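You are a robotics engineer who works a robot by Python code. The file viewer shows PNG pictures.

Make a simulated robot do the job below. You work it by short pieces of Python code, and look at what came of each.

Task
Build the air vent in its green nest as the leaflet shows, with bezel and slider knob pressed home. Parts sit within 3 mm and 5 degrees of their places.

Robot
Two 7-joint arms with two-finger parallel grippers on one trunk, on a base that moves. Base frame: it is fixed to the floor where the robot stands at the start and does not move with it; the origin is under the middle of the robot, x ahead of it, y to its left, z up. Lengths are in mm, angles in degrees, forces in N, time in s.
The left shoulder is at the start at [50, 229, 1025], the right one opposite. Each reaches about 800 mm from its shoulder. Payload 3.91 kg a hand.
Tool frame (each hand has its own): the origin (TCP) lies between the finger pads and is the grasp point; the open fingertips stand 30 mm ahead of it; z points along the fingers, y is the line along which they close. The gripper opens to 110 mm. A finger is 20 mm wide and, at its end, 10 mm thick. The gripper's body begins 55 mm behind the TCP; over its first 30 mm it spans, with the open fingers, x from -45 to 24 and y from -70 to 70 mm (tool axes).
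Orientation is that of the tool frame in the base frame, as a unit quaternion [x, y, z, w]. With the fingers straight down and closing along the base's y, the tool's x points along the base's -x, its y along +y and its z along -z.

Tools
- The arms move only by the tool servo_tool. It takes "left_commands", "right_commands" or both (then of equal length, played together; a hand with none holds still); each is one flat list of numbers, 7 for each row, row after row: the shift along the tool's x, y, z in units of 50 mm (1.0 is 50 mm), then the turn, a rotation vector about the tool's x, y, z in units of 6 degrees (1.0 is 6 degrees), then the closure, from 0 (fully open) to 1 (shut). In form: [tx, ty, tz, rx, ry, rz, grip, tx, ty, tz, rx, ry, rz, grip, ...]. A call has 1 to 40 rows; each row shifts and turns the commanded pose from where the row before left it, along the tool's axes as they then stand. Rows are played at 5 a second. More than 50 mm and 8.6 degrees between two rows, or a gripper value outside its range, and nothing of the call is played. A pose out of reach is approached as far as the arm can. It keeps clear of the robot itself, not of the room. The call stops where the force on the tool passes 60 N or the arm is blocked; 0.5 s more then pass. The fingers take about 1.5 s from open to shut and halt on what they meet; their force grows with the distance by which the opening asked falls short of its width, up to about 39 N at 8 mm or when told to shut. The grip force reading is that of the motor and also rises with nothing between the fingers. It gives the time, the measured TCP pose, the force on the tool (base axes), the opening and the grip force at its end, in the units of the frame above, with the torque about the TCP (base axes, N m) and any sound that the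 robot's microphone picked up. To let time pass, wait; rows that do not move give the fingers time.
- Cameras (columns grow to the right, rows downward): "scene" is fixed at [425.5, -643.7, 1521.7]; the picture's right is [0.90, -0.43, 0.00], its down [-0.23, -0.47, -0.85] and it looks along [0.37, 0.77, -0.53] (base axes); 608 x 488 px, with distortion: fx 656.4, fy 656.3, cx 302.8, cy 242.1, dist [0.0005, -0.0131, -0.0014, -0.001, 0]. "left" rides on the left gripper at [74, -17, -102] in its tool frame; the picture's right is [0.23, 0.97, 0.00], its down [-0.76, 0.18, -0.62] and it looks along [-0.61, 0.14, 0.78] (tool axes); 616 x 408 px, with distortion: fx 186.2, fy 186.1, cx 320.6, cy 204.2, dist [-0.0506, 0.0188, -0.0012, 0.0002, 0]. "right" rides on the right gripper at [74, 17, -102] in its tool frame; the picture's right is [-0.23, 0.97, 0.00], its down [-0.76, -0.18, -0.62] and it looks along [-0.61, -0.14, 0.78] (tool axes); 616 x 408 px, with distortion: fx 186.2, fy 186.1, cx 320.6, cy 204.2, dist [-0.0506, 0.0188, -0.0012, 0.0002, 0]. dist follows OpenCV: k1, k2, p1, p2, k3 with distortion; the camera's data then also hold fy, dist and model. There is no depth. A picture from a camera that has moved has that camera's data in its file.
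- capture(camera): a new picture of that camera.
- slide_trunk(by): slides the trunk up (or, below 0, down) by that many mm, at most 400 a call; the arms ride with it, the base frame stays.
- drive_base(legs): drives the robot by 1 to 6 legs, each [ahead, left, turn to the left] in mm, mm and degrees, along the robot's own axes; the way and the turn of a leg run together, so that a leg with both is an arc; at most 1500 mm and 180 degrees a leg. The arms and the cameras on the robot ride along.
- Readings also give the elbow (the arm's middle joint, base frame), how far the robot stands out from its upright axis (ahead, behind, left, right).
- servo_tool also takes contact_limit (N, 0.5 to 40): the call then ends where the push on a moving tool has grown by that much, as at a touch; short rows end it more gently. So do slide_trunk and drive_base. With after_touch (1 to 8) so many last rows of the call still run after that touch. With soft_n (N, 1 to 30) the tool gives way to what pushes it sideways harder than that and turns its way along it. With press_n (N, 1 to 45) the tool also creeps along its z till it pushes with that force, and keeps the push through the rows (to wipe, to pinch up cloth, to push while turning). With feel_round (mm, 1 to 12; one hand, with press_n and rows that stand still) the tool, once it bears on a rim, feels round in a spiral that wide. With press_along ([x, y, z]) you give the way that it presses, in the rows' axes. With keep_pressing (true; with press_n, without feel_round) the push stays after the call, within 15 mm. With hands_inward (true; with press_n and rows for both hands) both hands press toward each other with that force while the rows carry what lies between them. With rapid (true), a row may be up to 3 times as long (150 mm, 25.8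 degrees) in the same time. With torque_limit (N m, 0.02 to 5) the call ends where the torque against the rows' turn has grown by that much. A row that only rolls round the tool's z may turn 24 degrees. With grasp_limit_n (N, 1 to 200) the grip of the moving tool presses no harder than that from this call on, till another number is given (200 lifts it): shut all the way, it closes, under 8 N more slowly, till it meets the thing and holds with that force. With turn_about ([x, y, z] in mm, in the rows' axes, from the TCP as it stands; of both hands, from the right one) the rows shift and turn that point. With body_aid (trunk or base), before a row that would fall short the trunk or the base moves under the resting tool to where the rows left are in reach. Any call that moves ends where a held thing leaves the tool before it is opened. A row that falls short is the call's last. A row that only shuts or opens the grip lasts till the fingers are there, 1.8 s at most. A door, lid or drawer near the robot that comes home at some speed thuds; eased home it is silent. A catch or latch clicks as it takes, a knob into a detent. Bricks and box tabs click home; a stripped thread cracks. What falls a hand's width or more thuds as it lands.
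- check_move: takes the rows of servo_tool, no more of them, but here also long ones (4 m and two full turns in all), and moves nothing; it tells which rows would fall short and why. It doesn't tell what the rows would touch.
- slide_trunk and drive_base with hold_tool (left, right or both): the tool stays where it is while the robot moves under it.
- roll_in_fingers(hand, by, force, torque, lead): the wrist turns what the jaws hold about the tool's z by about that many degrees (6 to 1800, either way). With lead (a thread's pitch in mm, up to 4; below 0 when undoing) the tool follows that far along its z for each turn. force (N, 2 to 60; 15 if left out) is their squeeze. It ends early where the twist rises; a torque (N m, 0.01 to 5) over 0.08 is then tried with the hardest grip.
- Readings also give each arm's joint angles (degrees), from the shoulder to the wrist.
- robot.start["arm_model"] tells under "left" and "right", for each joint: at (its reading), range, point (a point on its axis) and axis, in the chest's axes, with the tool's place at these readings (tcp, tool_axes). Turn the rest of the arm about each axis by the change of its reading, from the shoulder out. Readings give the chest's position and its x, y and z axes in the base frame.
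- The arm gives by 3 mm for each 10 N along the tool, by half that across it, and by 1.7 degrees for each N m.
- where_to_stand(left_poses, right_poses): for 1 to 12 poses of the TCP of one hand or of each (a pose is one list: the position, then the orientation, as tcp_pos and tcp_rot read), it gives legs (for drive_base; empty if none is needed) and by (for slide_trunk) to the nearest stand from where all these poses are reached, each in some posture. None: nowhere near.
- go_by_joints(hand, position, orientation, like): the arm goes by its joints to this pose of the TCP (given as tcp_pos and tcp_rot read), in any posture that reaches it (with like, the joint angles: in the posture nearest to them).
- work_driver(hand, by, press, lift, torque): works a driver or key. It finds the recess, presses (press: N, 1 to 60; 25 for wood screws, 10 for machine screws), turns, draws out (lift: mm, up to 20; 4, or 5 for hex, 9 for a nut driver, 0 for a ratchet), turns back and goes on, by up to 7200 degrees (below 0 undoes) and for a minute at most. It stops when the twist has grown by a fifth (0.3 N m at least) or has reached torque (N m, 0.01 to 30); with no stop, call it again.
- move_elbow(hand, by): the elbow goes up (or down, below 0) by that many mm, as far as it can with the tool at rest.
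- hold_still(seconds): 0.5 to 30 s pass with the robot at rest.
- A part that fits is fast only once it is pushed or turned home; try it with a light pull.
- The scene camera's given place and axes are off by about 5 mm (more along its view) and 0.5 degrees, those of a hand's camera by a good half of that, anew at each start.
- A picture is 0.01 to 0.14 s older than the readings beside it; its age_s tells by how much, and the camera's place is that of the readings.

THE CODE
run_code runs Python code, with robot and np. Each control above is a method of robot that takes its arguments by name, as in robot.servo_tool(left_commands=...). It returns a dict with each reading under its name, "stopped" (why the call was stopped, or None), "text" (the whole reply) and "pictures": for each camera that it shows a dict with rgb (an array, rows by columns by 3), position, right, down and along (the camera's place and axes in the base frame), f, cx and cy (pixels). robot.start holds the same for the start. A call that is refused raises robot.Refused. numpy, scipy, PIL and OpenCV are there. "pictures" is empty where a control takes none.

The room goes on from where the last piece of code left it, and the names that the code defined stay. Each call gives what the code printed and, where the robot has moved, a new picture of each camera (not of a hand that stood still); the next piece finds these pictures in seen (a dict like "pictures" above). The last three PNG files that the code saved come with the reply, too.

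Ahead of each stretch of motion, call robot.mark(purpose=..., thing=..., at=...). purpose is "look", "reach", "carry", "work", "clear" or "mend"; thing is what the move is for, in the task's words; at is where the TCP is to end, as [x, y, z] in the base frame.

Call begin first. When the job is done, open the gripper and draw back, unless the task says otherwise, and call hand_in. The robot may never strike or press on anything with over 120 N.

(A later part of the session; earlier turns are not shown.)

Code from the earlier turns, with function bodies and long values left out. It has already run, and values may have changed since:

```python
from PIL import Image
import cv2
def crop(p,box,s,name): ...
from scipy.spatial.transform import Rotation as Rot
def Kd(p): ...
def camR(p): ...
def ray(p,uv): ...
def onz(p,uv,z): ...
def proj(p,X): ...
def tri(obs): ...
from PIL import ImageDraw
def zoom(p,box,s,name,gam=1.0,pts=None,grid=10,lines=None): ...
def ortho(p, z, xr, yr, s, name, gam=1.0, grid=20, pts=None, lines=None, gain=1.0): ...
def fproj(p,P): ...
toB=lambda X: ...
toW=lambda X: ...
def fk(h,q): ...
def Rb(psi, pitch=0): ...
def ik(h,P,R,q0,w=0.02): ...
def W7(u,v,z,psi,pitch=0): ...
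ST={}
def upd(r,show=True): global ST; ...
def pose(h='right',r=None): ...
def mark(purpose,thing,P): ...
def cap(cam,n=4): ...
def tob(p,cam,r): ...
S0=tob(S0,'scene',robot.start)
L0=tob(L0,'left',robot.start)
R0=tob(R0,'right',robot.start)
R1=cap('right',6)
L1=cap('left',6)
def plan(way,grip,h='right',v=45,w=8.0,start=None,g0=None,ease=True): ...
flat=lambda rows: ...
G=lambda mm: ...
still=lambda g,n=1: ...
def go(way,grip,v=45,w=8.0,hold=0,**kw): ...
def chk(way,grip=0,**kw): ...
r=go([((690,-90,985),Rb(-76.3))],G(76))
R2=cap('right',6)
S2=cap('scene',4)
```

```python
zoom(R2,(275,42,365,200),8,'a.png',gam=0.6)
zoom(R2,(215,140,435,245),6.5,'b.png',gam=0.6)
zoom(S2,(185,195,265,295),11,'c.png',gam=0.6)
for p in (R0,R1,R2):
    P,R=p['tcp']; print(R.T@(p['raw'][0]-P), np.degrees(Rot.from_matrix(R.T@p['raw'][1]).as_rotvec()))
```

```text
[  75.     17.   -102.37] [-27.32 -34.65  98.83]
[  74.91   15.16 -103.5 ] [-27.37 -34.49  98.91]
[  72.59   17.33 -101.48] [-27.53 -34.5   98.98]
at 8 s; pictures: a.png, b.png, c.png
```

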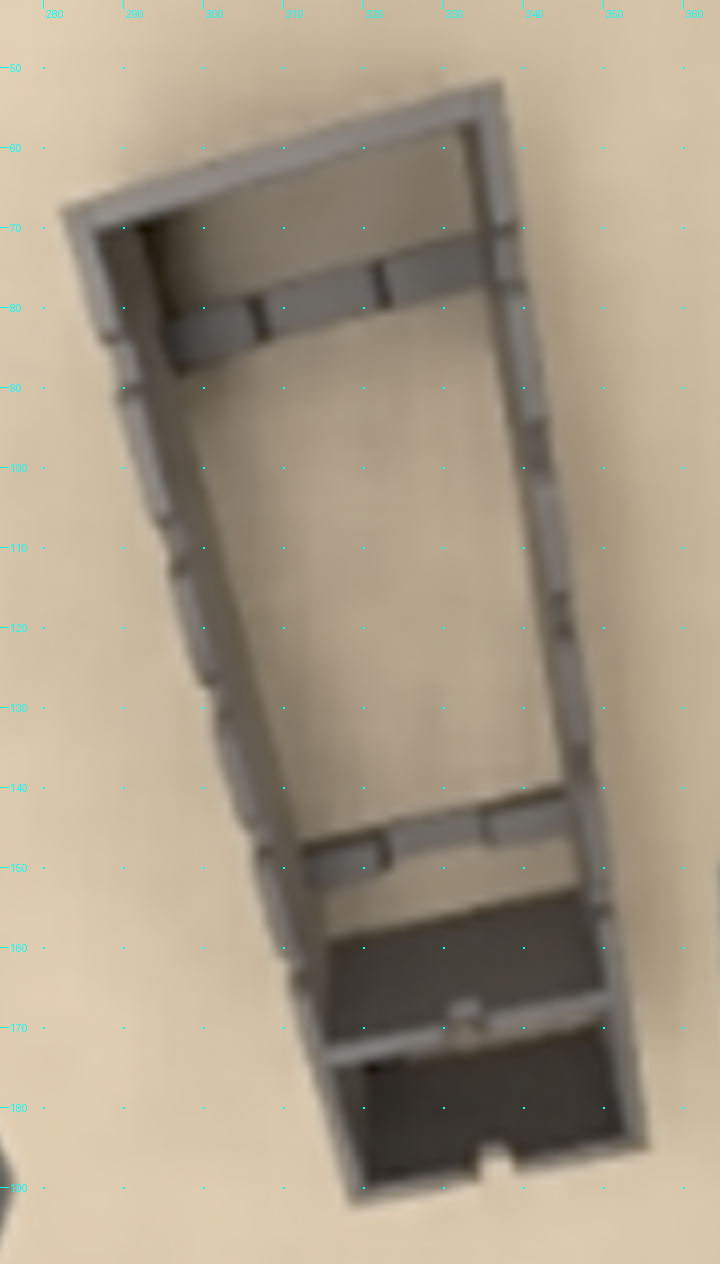

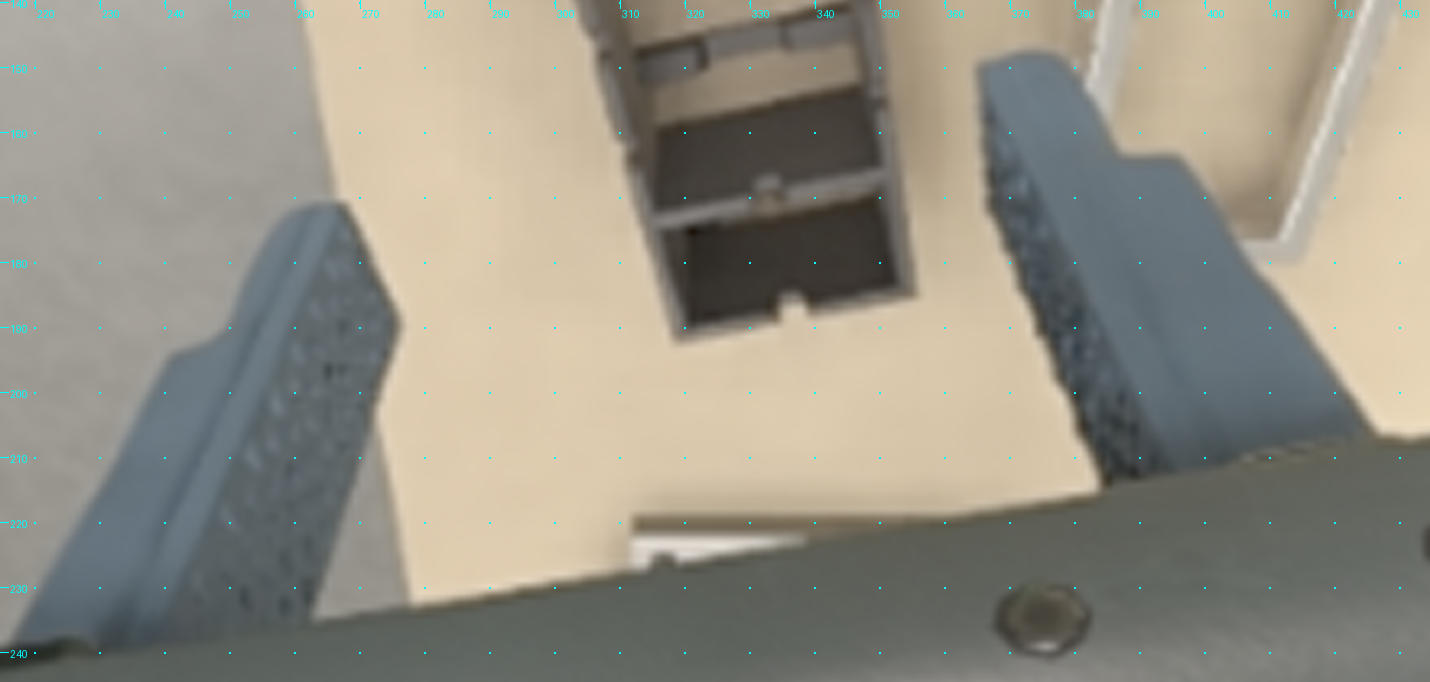

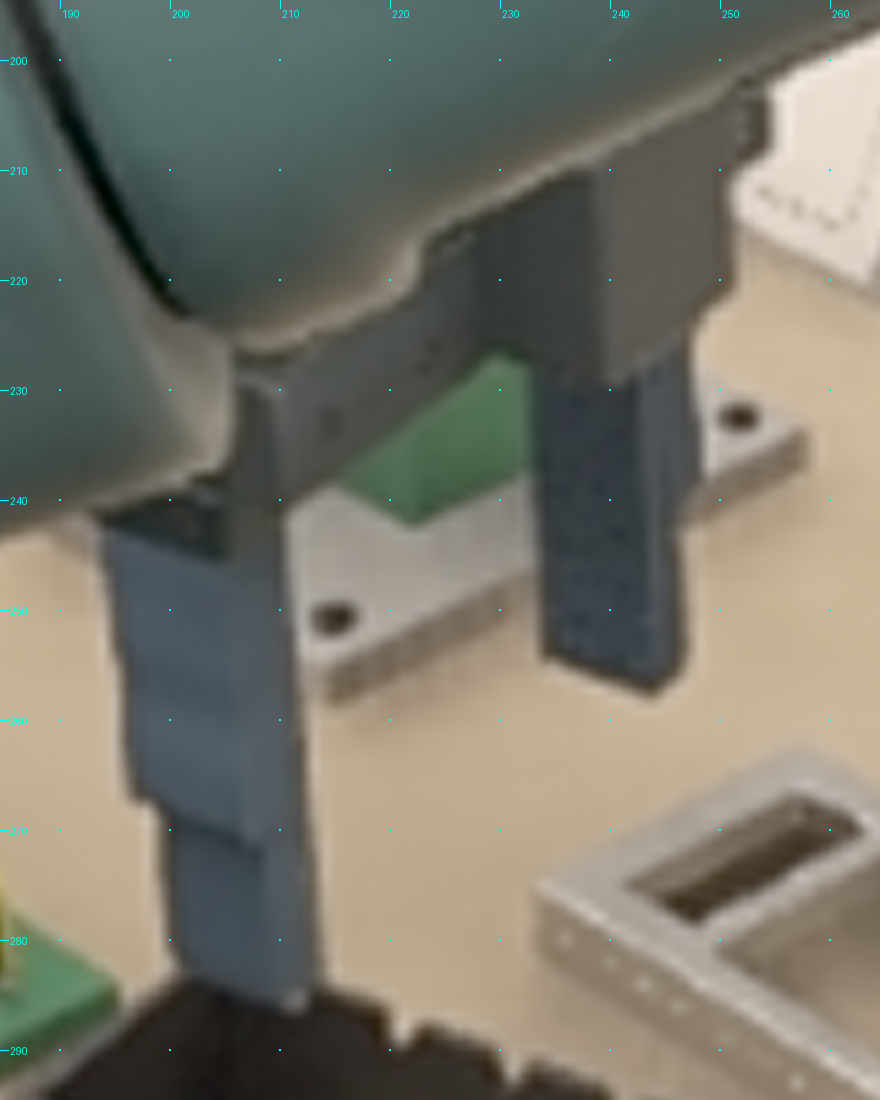

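```python
c=robot.capture(camera='right'); print({k:v for k,v in c.items() if k!='pictures'})
print(toB(c['pictures']['right']['position']),R2['raw'][0],toB(seen['right']['position']), {k:toB(v['position']) for k,v in ST['pictures'].items()})
r=upd(robot.hold_still(seconds=0.5))
c=cap('right',1); P,R=c['tcp']; print(c['raw'][0],R.T@(c['raw'][0]-P), np.degrees(Rot.from_matrix(R.T@c['raw'][1]).as_rotvec()))
print(r['text'])
```

```text
{'stopped': None, 'text': 'taken', 'taken': ''}
[ 687.11  -14.34 1089.1 ] [ 687.11  -14.34 1089.1 ] [ 687.11  -14.34 1089.1 ] {}
t 8.3 stop None | P [687.57 -88.67 987.7 ] psi,tilt [-76.25   0.2   -0.11] | F [ 0.75 -0.28 -0.2 ] M [-0.03 -0.01  0.02] gap 76.0 gf 0.0
    {'left_mean force': [-0.53, -0.12, 0.06], 'right_mean force': [0.38, 0.09, -0.03]}
[ 687.43  -14.35 1089.4 ] [  72.59   17.33 -101.48] [-27.53 -34.52  98.92]
time: 8.3
left_tcp_pos: [641.7, 482.8, 1325.1]
left_tcp_rot: [-0.178, 0.984, -0.001, 0.001]
left_wrist_force: [-0.1, 0.3, 0.0]
left_mean force: [-0.53, -0.12, 0.06]
left_moment: [-0.01, 0.01, -0.01]
left_finger_gap: 110.2
left_grip_force: 0.1
left_joint angles: [140.7, 43.2, -96.2, 93.2, 130.6, -115.2, 57.5]
left_elbow: [417.8, 632.8, 1375.5]
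right_tcp_pos: [675.9, 154.2, 987.7]
right_tcp_rot: [0.47, 0.883, 0.0, -0.002]
right_wrist_force: [0.8, 0.0, -0.2]
right_mean force: [0.38, 0.09, -0.03]
right_moment: [-0.02, -0.02, 0.02]
right_finger_gap: 76.0
right_grip_force: 0.0
right_joint angles: [111.1, 35.2, -113.5, 137.5, -86.0, 70.1, -5.5]
right_elbow: [793.7, -104.2, 1277.1]
trunk travel left (down, up): [-410.0, 93.0]
robot x, y, heading: [378.1, 158.5, 20.6]
stands out: [406.0, 295.0, 492.0, 460.0]
chest position: [376.2, 159.6, 1189.3]
chest axes: [[0.9373, 0.3485, 0.0], [-0.3485, 0.9373, 0.0], [0.0, 0.0, 1.0]]
at 8 s; pictures: scene
```

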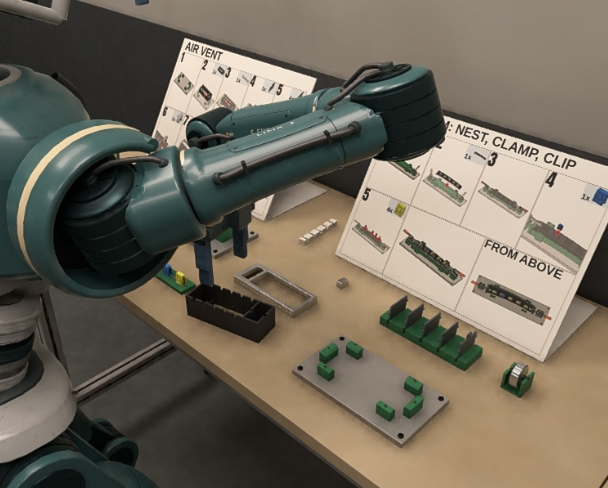

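```python
from scipy.ndimage import map_coordinates
PV={};PR={}
def par(n,v,s,force=False):
    if force or n not in PV: PV[n]=float(v);PR[n]=(float(v),float(s))
def par6(n,v,s,force=False):
    for i in range(6): par(f'{n}{i}',v[i],s[i],force)
class Rec(dict):
    def __init__(s,d): s.d=d;s.used=set()
    def __getitem__(s,k): s.used.add(k);return s.d[k]
def v6(q,n): return np.array([q[f'{n}{i}'] for i in range(6)])
def rv(d): return cv2.Rodrigues(np.radians(np.array(d,float)))[0]
par6('c_right',[0]*6,[2.5]*3+[.3]*3);par6('c_left',[0]*6,[2.5]*3+[.3]*3);par6('c_scene',[0]*6,[5,5,8]+[.5]*3)
MNT={'right':(np.array([74.2,16.8,-102.3]),rv([-27.40,-34.55,98.9]))}
MNT['left']=(np.array([74.2,-16.8,-102.3]),L0['tcp'][1].T@L0['raw'][1])
IM={}
def addim(n,p):
    IM[n]=p;p['name']=n
    if p['cam']!='scene': par6('n_'+n+'_',[0]*6,[.6]*3+[.1]*3)
    return p
def toolpose(q,p):
    c,Rc=p['raw']; t,Rm=MNT[p['cam']]; e=v6(q,'n_'+p['name']+'_')
    R=rv(e[3:])@Rc@Rm.T; return c+e[:3]-R@t,R
def mount(q,cam):
    t,Rm=MNT[cam]; e=v6(q,'c_'+cam); return t+e[:3],Rm@rv(e[3:])
def campose(q,p):
    if p['cam']=='scene':
        c,Rc=p['raw']; e=v6(q,'c_scene'); return c+Rc@e[:3],Rc@rv(e[3:])
    P,R=toolpose(q,p); t,Rm=mount(q,p['cam']); return P+R@t,R@Rm
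def sync():
    for p in IM.values():
        c,R=campose(PV,p); p['position']=c;p['right'],p['down'],p['along']=R.T
def inframe(p,fr):
    P,R=fr; o=dict(p); o['position']=R.T@(p['position']-P)
    for k in ('right','down','along'): o[k]=R.T@p[k]
    return o
def rect(x0,x1,y0,y1,z): 
    c=[(x0,y0,z),(x1,y0,z),(x1,y1,z),(x0,y1,z)]; return [(c[i],c[(i+1)%4]) for i in range(4)]
def verts(x0,x1,y0,y1,z0,z1): return [((x,y,z0),(x,y,z1)) for x in (x0,x1) for y in (y0,y1)]
def boxe(b): return rect(*b[:4],b[4])+rect(*b[:4],b[5])+verts(*b)
# an instance = (model(q)->(edges,boxes), frame(q)->(P,R))
def hidden(c,X,insts,q,sh=0.25):
    hid=np.zeros(len(X),bool)
    for mod,fr in insts:
        P,R=fr(q); o=R.T@(c-P); D=(X-P)@R-o; D=np.where(np.abs(D)<1e-9,1e-9,D)
        for b in mod(q)[1]:
            lo=np.array(b[0::2])+sh;hi=np.array(b[1::2])-sh
            t0=(lo-o)/D;t1=(hi-o)/D; tn=np.minimum(t0,t1).max(1);tf=np.maximum(t0,t1).min(1)
            hid|=(tn<tf)&(tn<1)&(tf>0)
    return hid
BODY=np.zeros((408,616),np.uint8)
cv2.fillPoly(BODY,[np.array([[60,408],[125,318],[145,290],[176,242],[300,227],[456,200],[474,196],[490,213],[506,242],[520,270],[616,370],[616,408]])],1)
BODYL=np.zeros((408,616),np.uint8)
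cv2.fillPoly(BODYL,[np.array([[0,375],[110,275],[106,245],[150,198],[260,222],[460,250],[498,305],[560,370],[600,408],[0,408]])],1)
def samples(p,inst,occ,step=1.5):
    mod,fr=inst; E=np.array(mod(PV)[0],float); P,R=fr(PV); Ew=E@R.T+P
    a=fproj(p,Ew[:,0]);b=fproj(p,Ew[:,1]); idx=[];ts=[]
    for i in range(len(E)):
        l=min(np.linalg.norm(a[i]-b[i]),600)
        if l<2.5: continue
        n=max(1,int((l-2.4)/step)+1); t=np.linspace(1.2/l,1-1.2/l,n) if n>1 else np.array([.5]); idx+=[i]*n; ts+=list(t)
    idx=np.array(idx,int);ts=np.array(ts); X=Ew[idx,0]+ts[:,None]*(Ew[idx,1]-Ew[idx,0])
    uv=fproj(p,X); d=fproj(p,X+1e-3*(Ew[idx,1]-Ew[idx,0]))-uv; d/=np.linalg.norm(d,axis=1)[:,None]+1e-12; n=np.c_[-d[:,1],d[:,0]]
    H,W=p['rgb'].shape[:2]; ok=(uv[:,0]>3)&(uv[:,0]<W-4)&(uv[:,1]>3)&(uv[:,1]<H-4)&((X-p['position'])@p['along']>10)
    ok&=~hidden(p['position'],X,[inst]+list(occ),PV)
    m={'right':BODY,'left':BODYL}.get(p['cam'],p.get('mask'))
    if m is not None: ok&=m[np.clip(uv[:,1],0,H-1).astype(int),np.clip(uv[:,0],0,W-1).astype(int)]==0
    return idx[ok],ts[ok],uv[ok],n[ok]
GR={}
def measure(key,p,inst,occ=(),rad=2.0,gmin=7,sep=2.2,sig=0.35):
    idx,ts,uv,n=samples(p,inst,occ)
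    if len(idx)==0: GR.pop(key,None); return
    allu=[uv];alli=[idx];alln=[n]
    for o in occ:
        s=samples(p,o,[inst]+[x for x in occ if x is not o]); allu.append(s[2]);alli.append(np.full(len(s[0]),-1));alln.append(s[3])
    allu=np.vstack(allu);alli=np.concatenate(alli);alln=np.vstack(alln)
    ss=np.arange(-rad-.5,rad+.51,.125); img=p['f32'] if 'f32' in p else p['rgb'].astype(np.float32)
    Q=uv[:,None]+ss[None,:,None]*n[:,None]
    prof=cv2.remap(img,Q[...,0].astype(np.float32),Q[...,1].astype(np.float32),cv2.INTER_CUBIC)
    g=np.linalg.norm(prof[:,8:]-prof[:,:-8],axis=2)/np.sqrt(3); sg=ss[4:-4]
    k=g.argmax(1); gm=g.max(1); ok=(k>0)&(k<len(sg)-1)&(gm>gmin)
    wgt=np.clip(g-0.6*gm[:,None],0,None)*(np.abs(sg[None]-sg[k][:,None])<1.1); off=(wgt*sg).sum(1)/(wgt.sum(1)+1e-9)
    D=allu[None]-uv[:,None]; dn=(D*n[:,None]).sum(2); dt=np.abs(D[...,0]*n[:,None,1]-D[...,1]*n[:,None,0])
    near=((np.abs(dn)<sep)&(np.abs(dn)>0.35)&(dt<1.0)&(alli[None]!=idx[:,None])&(np.abs(n@alln.T)>.7)).any(1); ok&=~near
    idx,ts,n,m=idx[ok],ts[ok],n[ok],(uv+off[:,None]*n)[ok]
    if len(idx)==0: GR.pop(key,None); return
    cnt=np.bincount(idx)[idx]; w=np.minimum(1,gm[ok]/20)/sig/np.sqrt(np.maximum(1,cnt/8))
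    mod,fr=inst
    def res(q):
        E=np.array(mod(q)[0],float);P,R=fr(q); X=(E[idx,0]+ts[:,None]*(E[idx,1]-E[idx,0]))@R.T+P
        return ((pj(q,p,X)-m)*n).sum(1)
    GR[key]=dict(res=res,w=w,m=m,p=p,inst=inst,occ=occ,idx=idx,kw=dict(gmin=gmin,sep=sep,sig=sig))
def pj(q,p,X):
    c,R=campose(q,p); Xc=(X-c)@R; x=Xc[:,0]/Xc[:,2];y=Xc[:,1]/Xc[:,2]
    k1,k2,p1,p2,k3=p['dist']; r2=x*x+y*y; g=1+k1*r2+k2*r2*r2
    return np.c_[p['f']*(x*g+2*p1*x*y+p2*(r2+2*x*x))+p['cx'],p['fy']*(y*g+p1*(r2+2*y*y)+2*p2*x*y)+p['cy']]
def addpts(key,p,fn,uv,sig=0.4):
    uv=np.array(uv,float); GR[key]=dict(res=lambda q:(pj(q,p,np.array(fn(q),float).reshape(-1,3))-uv).ravel(),w=np.full(uv.size,1/sig),m=uv,p=p)
def solve(keys=None,free=None,it=4):
    global COV
    keys=[k for k in (keys or GR) if k in GR]; dep={}
    for k in keys:
        rc=Rec(PV);GR[k]['res'](rc);dep[k]=sorted(n for n in rc.used if free is None or any(n.startswith(f) for f in free))
    names=sorted(set(sum(dep.values(),[]))); ix={n:i for i,n in enumerate(names)}
    for _ in range(it):
        A=np.diag([1/PR[n][1]**2 for n in names]); b=np.array([(PV[n]-PR[n][0])/PR[n][1]**2 for n in names])
        for k in keys:
            g=GR[k]; r0=g['res'](PV); w=g['w']/np.sqrt(1+(r0/g.get('rob',0.6))**2); J=np.zeros((len(r0),len(dep[k])))
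            for j,n in enumerate(dep[k]):
                PV[n]+=1e-3; J[:,j]=(g['res'](PV)-r0)/1e-3; PV[n]-=1e-3
            J*=w[:,None]; I=[ix[n] for n in dep[k]]; A[np.ix_(I,I)]+=J.T@J; b[I]+=J.T@(r0*w)
        d=np.linalg.solve(A,-b)
        for n in names: PV[n]+=d[ix[n]]
    C=np.linalg.inv(A); COV={n:np.sqrt(C[ix[n],ix[n]]) for n in names}; sync()
def remeasure(keys=None,rad=1.5):
    for k in list(keys or GR):
        g=GR.get(k)
        if g and 'inst' in g: measure(k,g['p'],g['inst'],g['occ'],rad,**g['kw'])
def rep(*pre):
    for f in pre: print(f,{n[len(f):]:(round(PV[n],2),round(COV.get(n,0),2)) for n in PV if n.startswith(f)}.__repr__().replace('np.float64',''))
def rms(keys=None): print({k:(len(GR[k]['w']),round(float(np.median(np.abs(GR[k]['res'](PV)))),2)) for k in (keys or GR) if k in GR})
def show(p,insts,box,s,name,gam=.7,pts=False):
    zoom(p,box,s,name,gam=gam); im=Image.open(name); d=ImageDraw.Draw(im); f=lambda u,v:((u-box[0]+.5)*s-.5,(v-box[1]+.5)*s-.5)
    cols=[(255,0,0),(0,255,0),(255,255,0),(255,0,255),(0,128,255)]
    for j,i in enumerate(insts):
        for u,v in samples(p,i,[x for x in insts if x is not i],step=1.0)[2]:
            X,Y=f(u,v); d.rectangle([X-.5,Y-.5,X+.5,Y+.5],fill=cols[j%5])
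    im.save(name)
par('zt',863,5)
def ontable(n,u,v,yaw,dz=None):
    par(n+'u',u,20,True);par(n+'v',v,20,True);par(n+'a',yaw,10,True)
    return lambda q:(np.array([q[n+'u'],q[n+'v'],q['zt']+(dz(q) if dz else 0)]),rv([0,0,q[n+'a']]))
for n,v,s in [('hW',48,2),('hL',140,3),('hH',40,2),('ht',3,.5),('hd',-40,5),('bW',55,2),('bL',146,3),('bH',14,2),('nW',110,2),('nL',200,2),('nH',6,1),('nh',.5,1),('fw',10,.3),('fz',30,.3),('fg',0,.5)]: par('d_'+n,v,s)
def m_hous(q):
    w,l,h,t,d=q['d_hW']/2,q['d_hL']/2,q['d_hH'],q['d_ht'],q['d_hd']
    E=boxe((-w,w,-l,l,0,h))+rect(-w+t,w-t,d+t/2,l-t,h)+rect(-w+t,w-t,-l+t,d-t/2,h)+rect(-w+t,w-t,d+t/2,l-t,0)
    return E,[(-w,-w+t,-l,l,0,h),(w-t,w,-l,l,0,h),(-w,w,-l,-l+t,0,h),(-w,w,l-t,l,0,h),(-w,w,d-t/2,d+t/2,0,h)]
def m_bez0(q):
    w,l,h=q['d_bW']/2,q['d_bL']/2,q['d_bH']; b=(-w,w,-l,l,0,h); return boxe(b),[b]
def m_plate(q):
    w,l,h=q['d_nW']/2,q['d_nL']/2,q['d_nH']; b=(-w,w,-l,l,0,h); return boxe(b),[b]
def m_fing(gap):
    def m(q):
        g=gap/2+q['d_fg']; w=q['d_fw']; z=q['d_fz']; E=[];B=[]
        for s in (-1,1):
            E+=[((-w,s*g,-30),(-w,s*g,z)),((-w,s*g,z),(w,s*g,z))]
            B+=[(-w,w,*sorted((s*g,s*(g+10.5))),-55,z),(-w,w,*sorted((s*g,s*(g+17))),-55,3)]
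        return E,B
    return m
def fing(p,gap=None): return (m_fing(p['gap'] if gap is None else gap),lambda q:toolpose(q,p))
for n in ('S0','R0','R1','R2','L1','S2'): addim(n,globals()[n])
sync()
print(onz(R2,[[282,67.3],[337,51.5],[355.7,185],[318.3,192.3],[333,170.3]],903))
HT=(m_hous,ontable('oH_',690,-91,13.7)); BT=(m_bez0,ontable('oB_',790,-87,180.3)); NF=ontable('oN_',726,-343,0); NP=(m_plate,NF)
def loc(fr,X): return lambda q:np.array(X(q),float)@fr(q)[1].T+fr(q)[0]
holes=loc(NF,lambda q:[(x,y,q['d_nH']+q['d_nh']) for x,y in [(-45,90),(45,90),(45,-90),(-45,-90)]])
addpts('S0holes',S0,holes,[(299.8,367.5),(341.3,338),(440.3,398),(400,435.3)],.25)
addpts('R1holes',R1,holes,[(241.3,52.8),(258,97.3),(195.8,115.4),(172,75.4)],.25)
htop=loc(HT[1],lambda q:[(x*q['d_hW']/2,y*q['d_hL']/2,q['d_hH']) for x,y in [(-1,1),(1,1),(1,-1),(-1,-1)]])
addpts('t1',R2,htop,[[282,67.3],[337,51.5],[355.7,185],[318.3,192.3]]);addpts('t2',S0,htop,[[185,294.7],[204,280.3],[274.2,305.8],[257.3,323.2]])
btop=loc(BT[1],lambda q:[(x*q['d_bW']/2,y*q['d_bL']/2,q['d_bH']) for x,y in [(1,-1),(1,1),(-1,1),(-1,-1)]])
addpts('t3',S0,btop,[[233,275.3],[293,311.3],[316.5,296],[257,262.3]]);addpts('t4',R1,btop,[[354.3,67.2],[293.6,83.4],[300.7,108],[357,94]])
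solve(it=15); rms(); rep('c_right','c_scene','zt','oH_','oB_','oN_','d_','n_R2_')
show(R2,[HT,BT,fing(R2)],(215,35,480,245),5,'a.png'); show(S0,[HT,BT,NP],(175,250,460,455),5,'b.png')
```

```text
[[ 655.66  -19.35  903.  ]
 [ 700.     -8.91  903.  ]
 [ 729.53 -132.59  903.  ]
 [ 685.36 -143.4   903.  ]
 [ 701.77 -113.44  903.  ]]
{'S0holes': (8, 0.1), 'R1holes': (8, 0.15), 't1': (8, 0.1), 't2': (8, 0.17), 't3': (8, 0.12), 't4': (8, 0.15)}
c_right {'0': ((-1.49), (1.88)), '1': ((1.27), (1.57)), '2': ((-1.88), (2.17)), '3': ((-0.16), (0.23)), '4': ((0.36), (0.21)), '5': ((0.22), (0.22))}
c_scene {'0': ((-0.24), (3.69)), '1': ((-1.43), (3.44)), '2': ((7.79), (2.86)), '3': ((-0.27), (0.18)), '4': ((0.08), (0.2)), '5': ((0.31), (0.22))}
zt {'': ((855.87), (2.46))}
oH_ {'u': ((696.3), (1.39)), 'v': ((-82.9), (1.64)), 'a': ((13.5), (0.28))}
oB_ {'u': ((795.42), (2.32)), 'v': ((-80.67), (1.5)), 'a': ((179.94), (0.33))}
oN_ {'u': ((729.16), (2.42)), 'v': ((-340.11), (1.49)), 'a': ((-0.23), (0.25))}
d_ {'hW': ((48.8), (0.45)), 'hL': ((137.53), (0.8)), 'hH': ((35.65), (1.57)), 'ht': (3.0, 0), 'hd': (-40.0, 0), 'bW': ((55.89), (0.6)), 'bL': ((145.62), (0.74)), 'bH': ((12.41), (1.25)), 'nW': (110.0, 0), 'nL': (200.0, 0), 'nH': ((7.2), (0.89)), 'nh': ((1.7), (0.89)), 'fw': (10.0, 0), 'fz': (30.0, 0), 'fg': (0.0, 0)}
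n_R2_ {'0': ((0.01), (0.59)), '1': ((-0.15), (0.59)), '2': ((0.34), (0.58)), '3': ((-0.04), (0.1)), '4': ((-0.01), (0.1)), '5': ((0.01), (0.1))}
at 8 s; pictures: a.png, b.png
```

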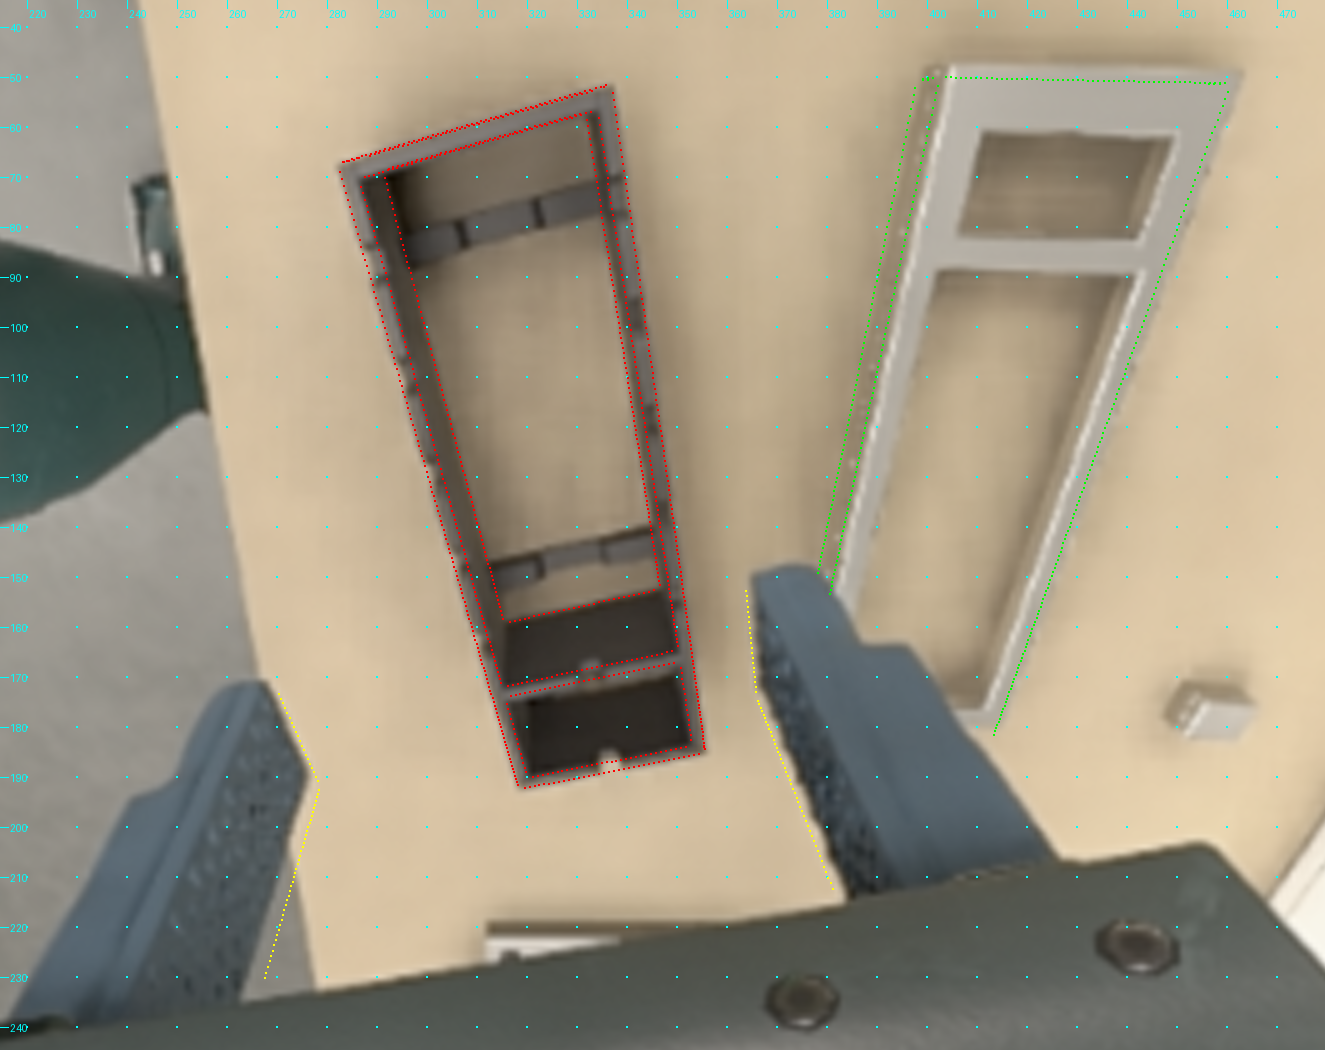

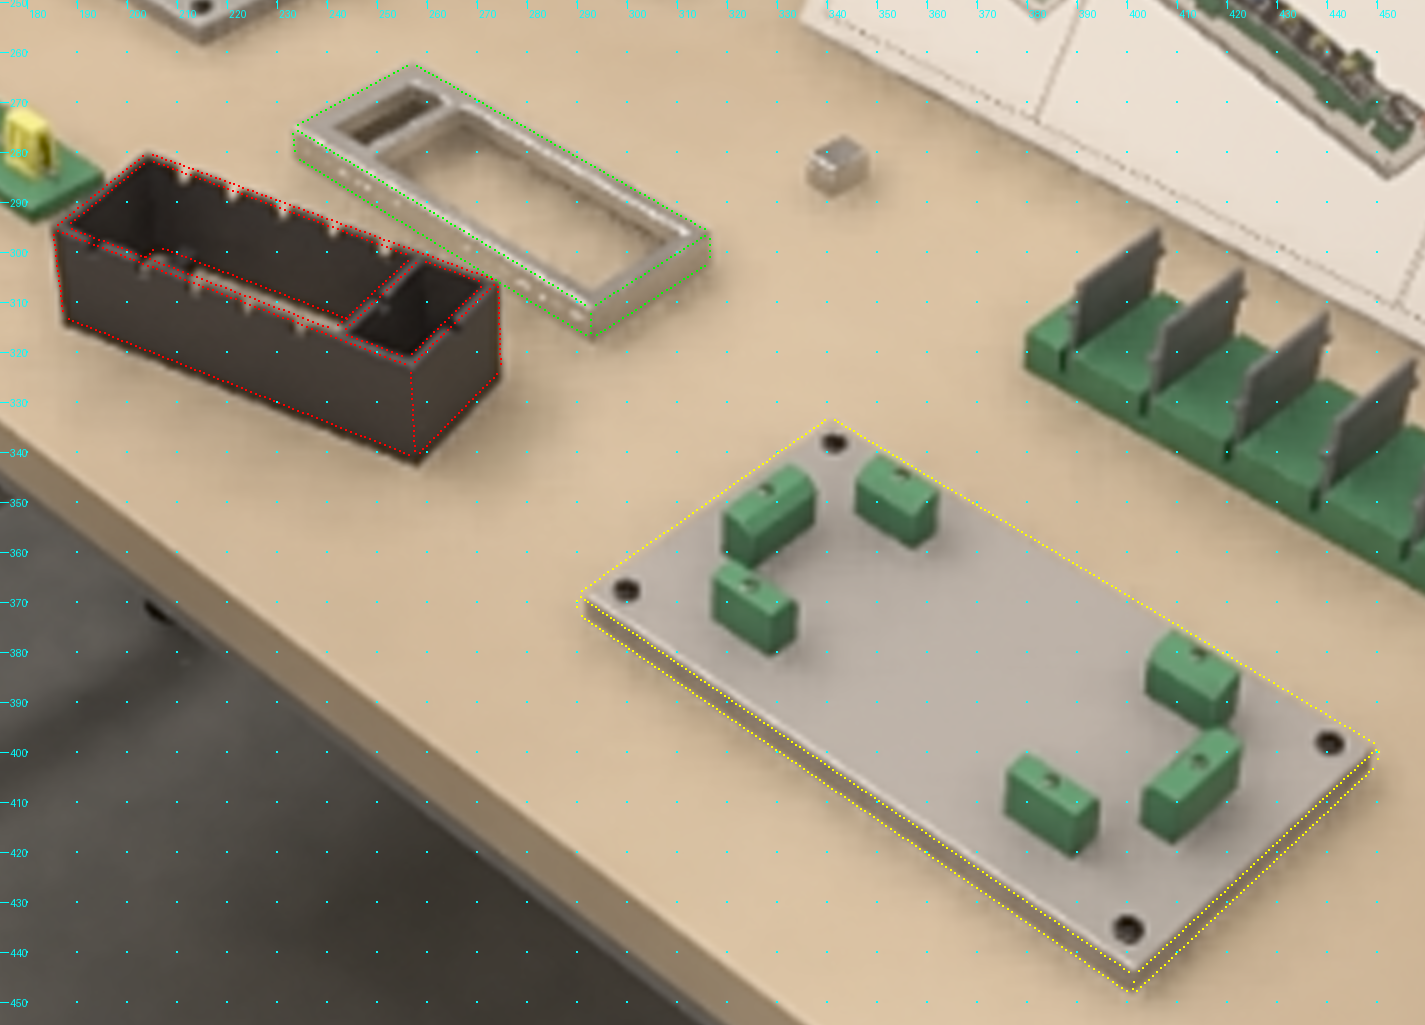

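```python
par('d_nx',45,2);par('d_ny',90,2)
holes=loc(NF,lambda q:[(x*q['d_nx'],y*q['d_ny'],q['d_nH']+q['d_nh']) for x,y in [(-1,1),(1,1),(1,-1),(-1,-1)]])
addpts('S0holes',S0,holes,[(299.8,367.5),(341.3,338),(440.3,398),(400,435.3)],.25)
addpts('R1holes',R1,holes,[(241.3,52.8),(258,97.3),(195.8,115.4),(172,75.4)],.25)
PR['zt']=(860,10)
addpts('t5',R2,lambda q:btop(q)[[0,3,2]],[[402.5,47.3],[463.5,48.7],[414.5,179.7]])
def tips(p,sel): return lambda q:loc(lambda q:toolpose(q,p),lambda q:[(x*q['d_fw'],y*(p['gap']/2+q['d_fg']),q['d_fz']) for x,y in sel])(q)
PR['d_fw']=(9.5,1);PR['d_fg']=(0,1);PR['d_fz']=(30,.5)
addpts('R2tips',R2,tips(R2,[(1,-1),(-1,-1),(1,1),(-1,1)]),[[267.7,170.7],[276.3,189.5],[364.8,149.2],[366,172]],.6)
addpts('S2tips',S2,tips(R2,[(1,1),(-1,1),(-1,-1)]),[[233.7,254.3],[243.5,258.2],[214,285]],.6)
solve(it=8)
for rad in (2,1.5,1.2):
    for p in (S0,R1,R2,L1):
        for n,i in (('H',HT),('B',BT),('N',NP)):
            if p is L1 and rad==2: continue
            measure(p['name']+n,p,i,[x for x in (HT,BT,NP) if x is not i]+([fing(p)] if p['cam']!='scene' else []),rad=rad)
    solve()
for k in ('t1','t2','t3','t4','t5'): GR.pop(k)
solve();rms(); rep('c_right','c_scene','zt','oH_','oB_','oN_','d_','n_R2_')
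show(R2,[HT,BT,NP,fing(R2)],(215,35,480,245),5,'a.png'); show(R1,[fing(R1)],(180,130,480,250),5,'b.png'); show(S2,[fing(R2)],(185,195,265,295),8,'c.png')
```

```text
{'S0holes': (8, 0.04), 'R1holes': (8, 0.14), 'R2tips': (8, 0.24), 'S2tips': (6, 0.22), 'S0H': (98, 0.09), 'S0B': (154, 0.14), 'S0N': (357, 0.11), 'R1H': (52, 0.18), 'R1B': (70, 0.12), 'R1N': (116, 0.08), 'R2H': (473, 0.14), 'R2B': (239, 0.15), 'R2N': (37, 0.05), 'L1H': (34, 0.29), 'L1B': (55, 0.4), 'L1N': (146, 0.17)}
c_right {'0': ((-3.56), (0.49)), '1': ((1.57), (0.47)), '2': ((0.5), (0.8)), '3': ((-0.46), (0.11)), '4': ((0.39), (0.14)), '5': ((0.03), (0.13))}
c_scene {'0': ((0.51), (2.77)), '1': ((-0.7), (2.06)), '2': ((7.22), (2.72)), '3': ((-0.36), (0.11)), '4': ((0.22), (0.15)), '5': ((0.08), (0.13))}
zt {'': ((849.93), (1.16))}
oH_ {'u': ((697.75), (0.64)), 'v': ((-86.4), (0.65)), 'a': ((13.7), (0.17))}
oB_ {'u': ((799.09), (0.69)), 'v': ((-81.62), (0.7)), 'a': ((179.99), (0.19))}
oN_ {'u': ((733.05), (0.97)), 'v': ((-342.29), (1.02)), 'a': ((-0.09), (0.17))}
d_ {'hW': ((49.04), (0.21)), 'hL': ((138.33), (0.4)), 'hH': ((38.98), (0.33)), 'ht': ((2.86), (0.08)), 'hd': ((-41.25), (0.27)), 'bW': ((57.12), (0.23)), 'bL': ((145.96), (0.44)), 'bH': ((13.87), (0.26)), 'nW': ((107.83), (0.37)), 'nL': ((197.83), (0.59)), 'nH': ((8.86), (0.21)), 'nh': ((2.06), (0.27)), 'fw': ((9.61), (0.26)), 'fz': ((30.16), (0.49)), 'fg': ((0.37), (0.31)), 'nx': ((45.54), (0.2)), 'ny': ((90.23), (0.3))}
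n_R2_ {'0': ((0.58), (0.55)), '1': ((-0.19), (0.54)), '2': ((-0.02), (0.56)), '3': ((-0.11), (0.09)), '4': ((-0.05), (0.09)), '5': ((0.09), (0.08))}
at 8 s; pictures: a.png, b.png, c.png
```

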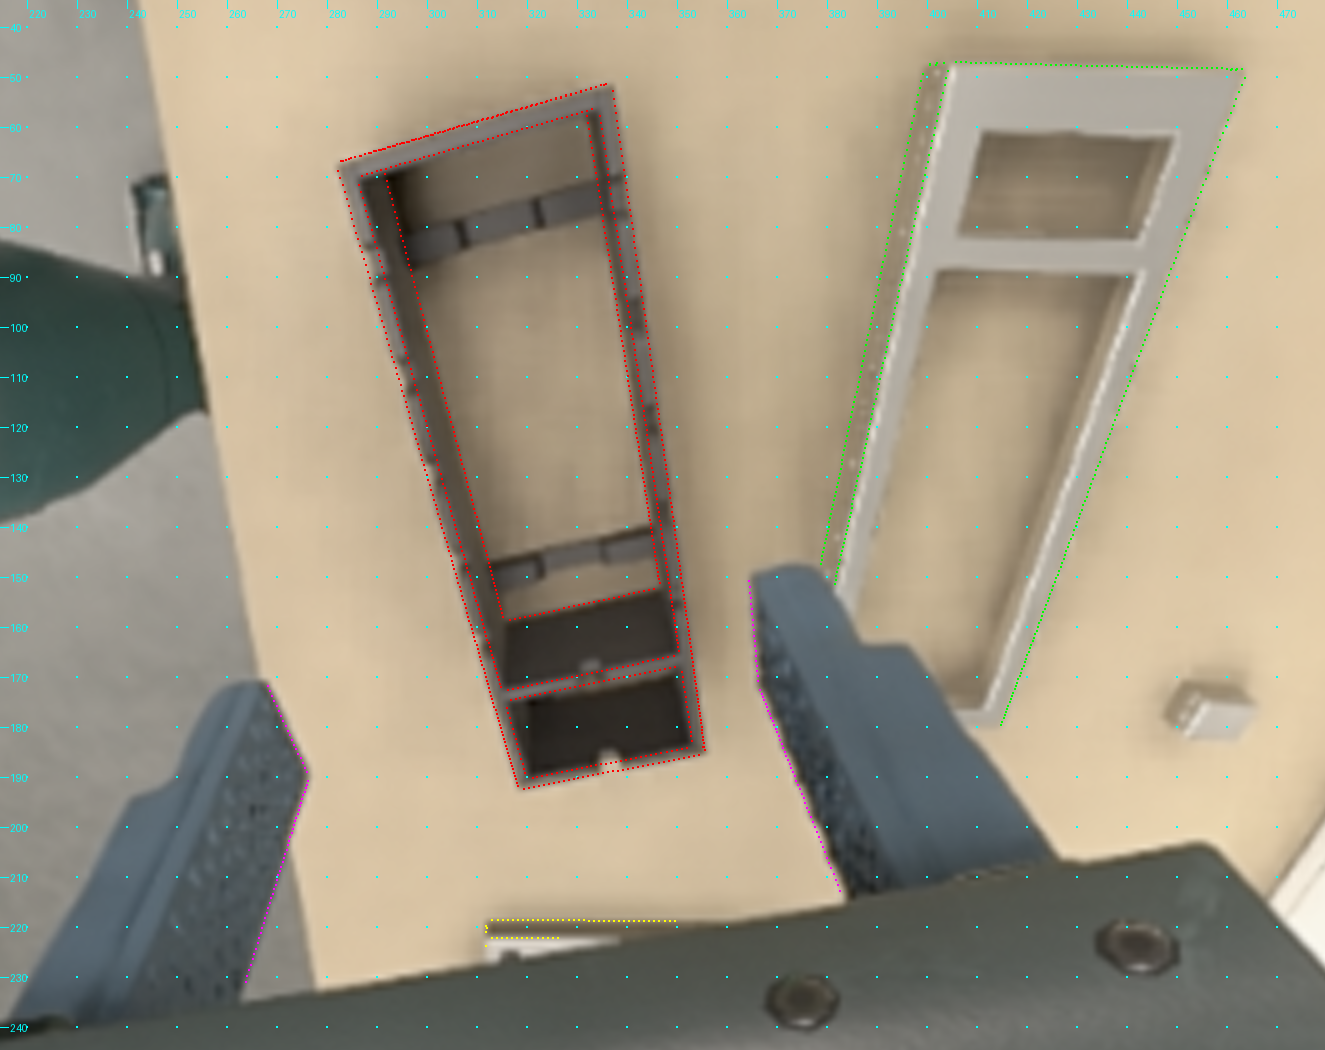

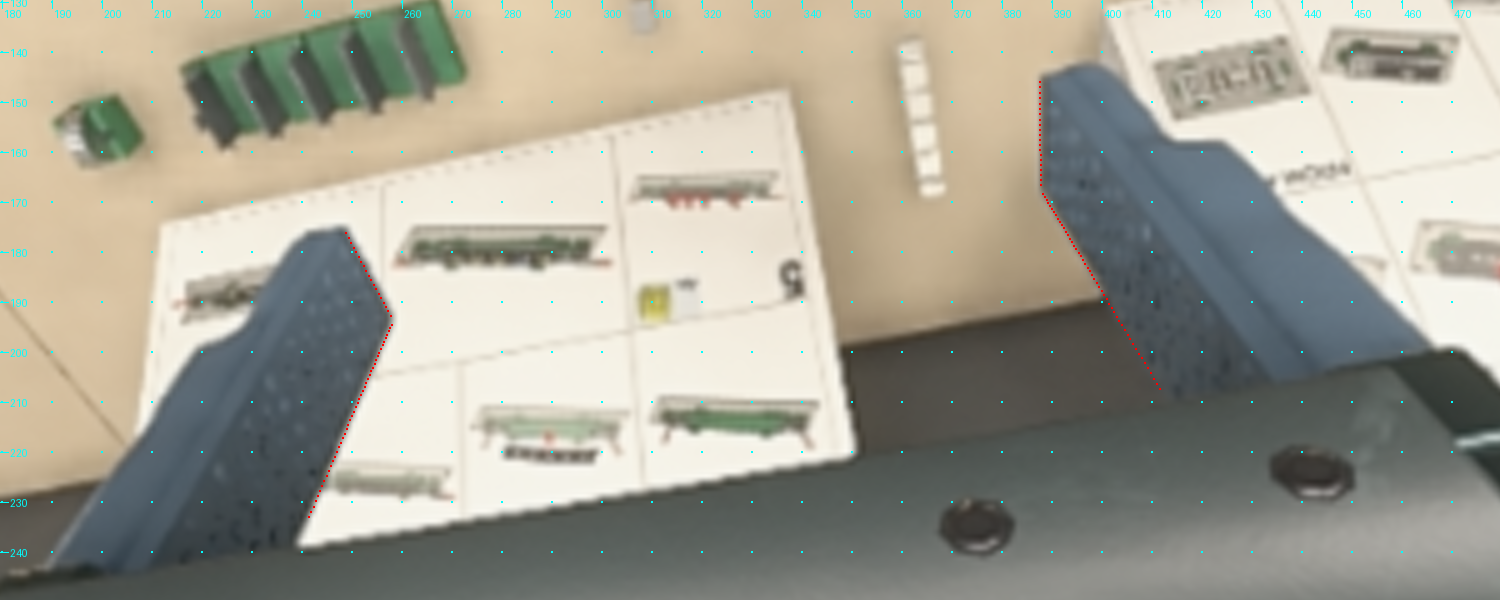

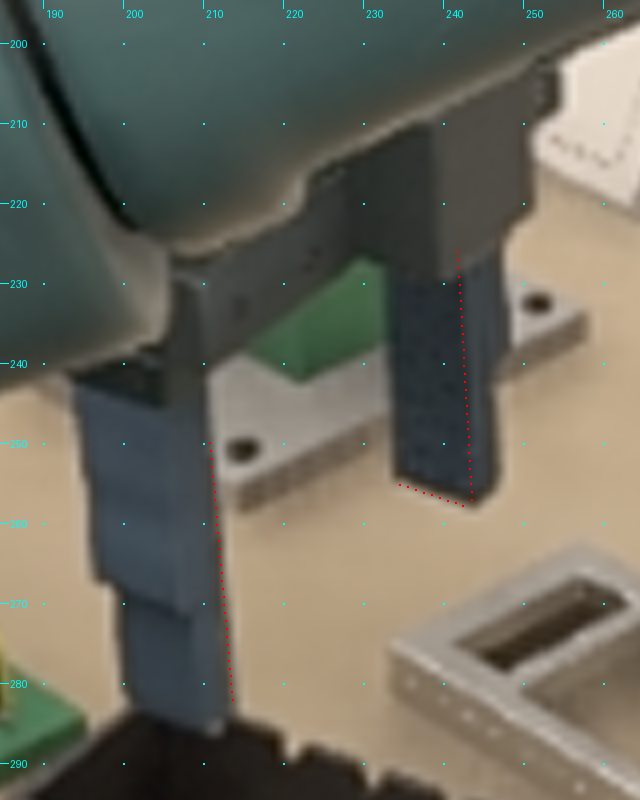

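```python
def onax(p,uv,ax,val):
    v=ray(p,uv); o=np.array(p['position']); return o+v*((val-o[ax])/v[:,ax])[:,None]
T=inframe(R2,toolpose(PV,R2))
print('finger +y',onax(T,[[364.8,149.2],[373,147],[378.5,148],[386,163],[396.5,163.8],[406,180],[412,186],[426,206]],0,10)-[0,38,0])
print('finger -y',onax(T,[[267.7,170.7],[260,172],[249,191],[240.5,194],[228,216],[217,238]],0,10)+[0,38,0])
T=inframe(R1,toolpose(PV,R1))
print('body',onax(T,[[505,242],[148,293],[457,202],[180,246]],0,24), onax(T,[[487,215],[472,199]],0,10))
Hh=inframe(R2,HT[1](PV)); Hs=inframe(S0,HT[1](PV)); Hl=inframe(L1,HT[1](PV))
print('notches R2',onz(Hh,[[337.3,70.3],[338.2,77],[340.7,94.3],[341.8,100],[344,116],[345,121],[287.8,84],[290.3,90],[295,107.3],[296.7,112.5],[300.6,127.3]],39))
print('notches S0',onz(Hs,[[211,283.5],[221,287],[231.2,290.3],[241.3,294.2],[251.6,297.7]],39))
print('notch bottoms',onax(Hs,[[211,286.8],[221,290.3],[231.2,293.8],[241.2,297.5],[251.6,301.3]],0,24.5))
for z in (3,6): print('ribs',z,onz(Hh,[[305.5,79],[307.5,78.3],[321,74.5],[323,74],[307,84.3],[322,80],[322.5,146],[335,143.5],[323,150],[336,147.3]],z))
for z in (3,6): print('ribsL',z,onz(Hl,[[174.5,15.5],[178,16],[178.3,25],[181,26]],z))
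print(onz(Hs,[[210.5,298.8],[213.5,300]],6))
zoom(R2,(560,15,616,70),16,'a.png',gam=1.6); zoom(S0,(292,210,345,252),20,'b.png',gam=1.6); zoom(R2,(390,40,475,195),7,'c.png',gam=1.3)
```

```text
finger +y [[ 10.     0.69  29.82]
 [ 10.     6.9   30.6 ]
 [ 10.    10.04  27.01]
 [ 10.     8.91   3.76]
 [ 10.    14.26   0.32]
 [ 10.    13.39 -17.99]
 [ 10.    14.23 -24.03]
 [ 10.    14.27 -39.93]]
finger -y [[ 10.     0.12  29.27]
 [ 10.    -6.72  30.05]
 [ 10.    -8.01   3.93]
 [ 10.   -13.97   2.29]
 [ 10.   -14.22 -20.14]
 [ 10.   -13.49 -37.49]]
body [[ 24.    56.51 -72.23]
 [ 24.   -51.84 -73.34]
 [ 24.    54.15 -54.88]
 [ 24.   -52.59 -53.46]] [[ 10.    70.64 -50.61]
 [ 10.    71.16 -40.57]]
notches R2 [[ 22.44  55.85  39.  ]
 [ 22.37  50.72  39.  ]
 [ 22.32  36.55  39.  ]
 [ 22.56  31.52  39.  ]
 [ 22.43  16.68  39.  ]
 [ 22.69  11.68  39.  ]
 [-23.54  55.83  39.  ]
 [-22.84  50.71  39.  ]
 [-23.08  35.51  39.  ]
 [-22.88  30.57  39.  ]
 [-23.22  15.9   39.  ]]
notches S0 [[ 22.68  52.87  39.  ]
 [ 23.09  32.93  39.  ]
 [ 24.11  13.32  39.  ]
 [ 23.7   -6.79  39.  ]
 [ 24.34 -26.25  39.  ]]
notch bottoms [[ 24.5   55.04  30.38]
 [ 24.5   34.63  30.83]
 [ 24.5   14.14  31.41]
 [ 24.5   -5.58  31.43]
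 [ 24.5  -25.77  31.54]]
ribs 3 [[ -9.5   53.55   3.  ]
 [ -7.25  53.68   3.  ]
 [  7.5   53.75   3.  ]
 [  9.65  53.71   3.  ]
 [ -9.24  48.47   3.  ]
 [  7.44  48.68   3.  ]
 [ -8.03 -22.93   3.  ]
 [  8.46 -23.32   3.  ]
 [ -8.58 -28.41   3.  ]
 [  8.82 -28.65   3.  ]]
ribs 6 [[ -9.27  53.75   6.  ]
 [ -7.05  53.87   6.  ]
 [  7.52  53.94   6.  ]
 [  9.64  53.9    6.  ]
 [ -9.01  48.73   6.  ]
 [  7.46  48.93   6.  ]
 [ -7.81 -21.76   6.  ]
 [  8.46 -22.15   6.  ]
 [ -8.36 -27.18   6.  ]
 [  8.82 -27.41   6.  ]]
ribsL 3 [[-10.49 -31.7    3.  ]
 [ -9.8  -24.31   3.  ]
 [  4.16 -31.13   3.  ]
 [  5.74 -25.78   3.  ]]
ribsL 6 [[-10.09 -30.     6.  ]
 [ -9.41 -22.65   6.  ]
 [  4.48 -29.43   6.  ]
 [  6.05 -24.11   6.  ]]
[[22.8  57.03  6.  ]
 [22.67 50.71  6.  ]]
at 8 s; pictures: a.png, b.png, c.png
```

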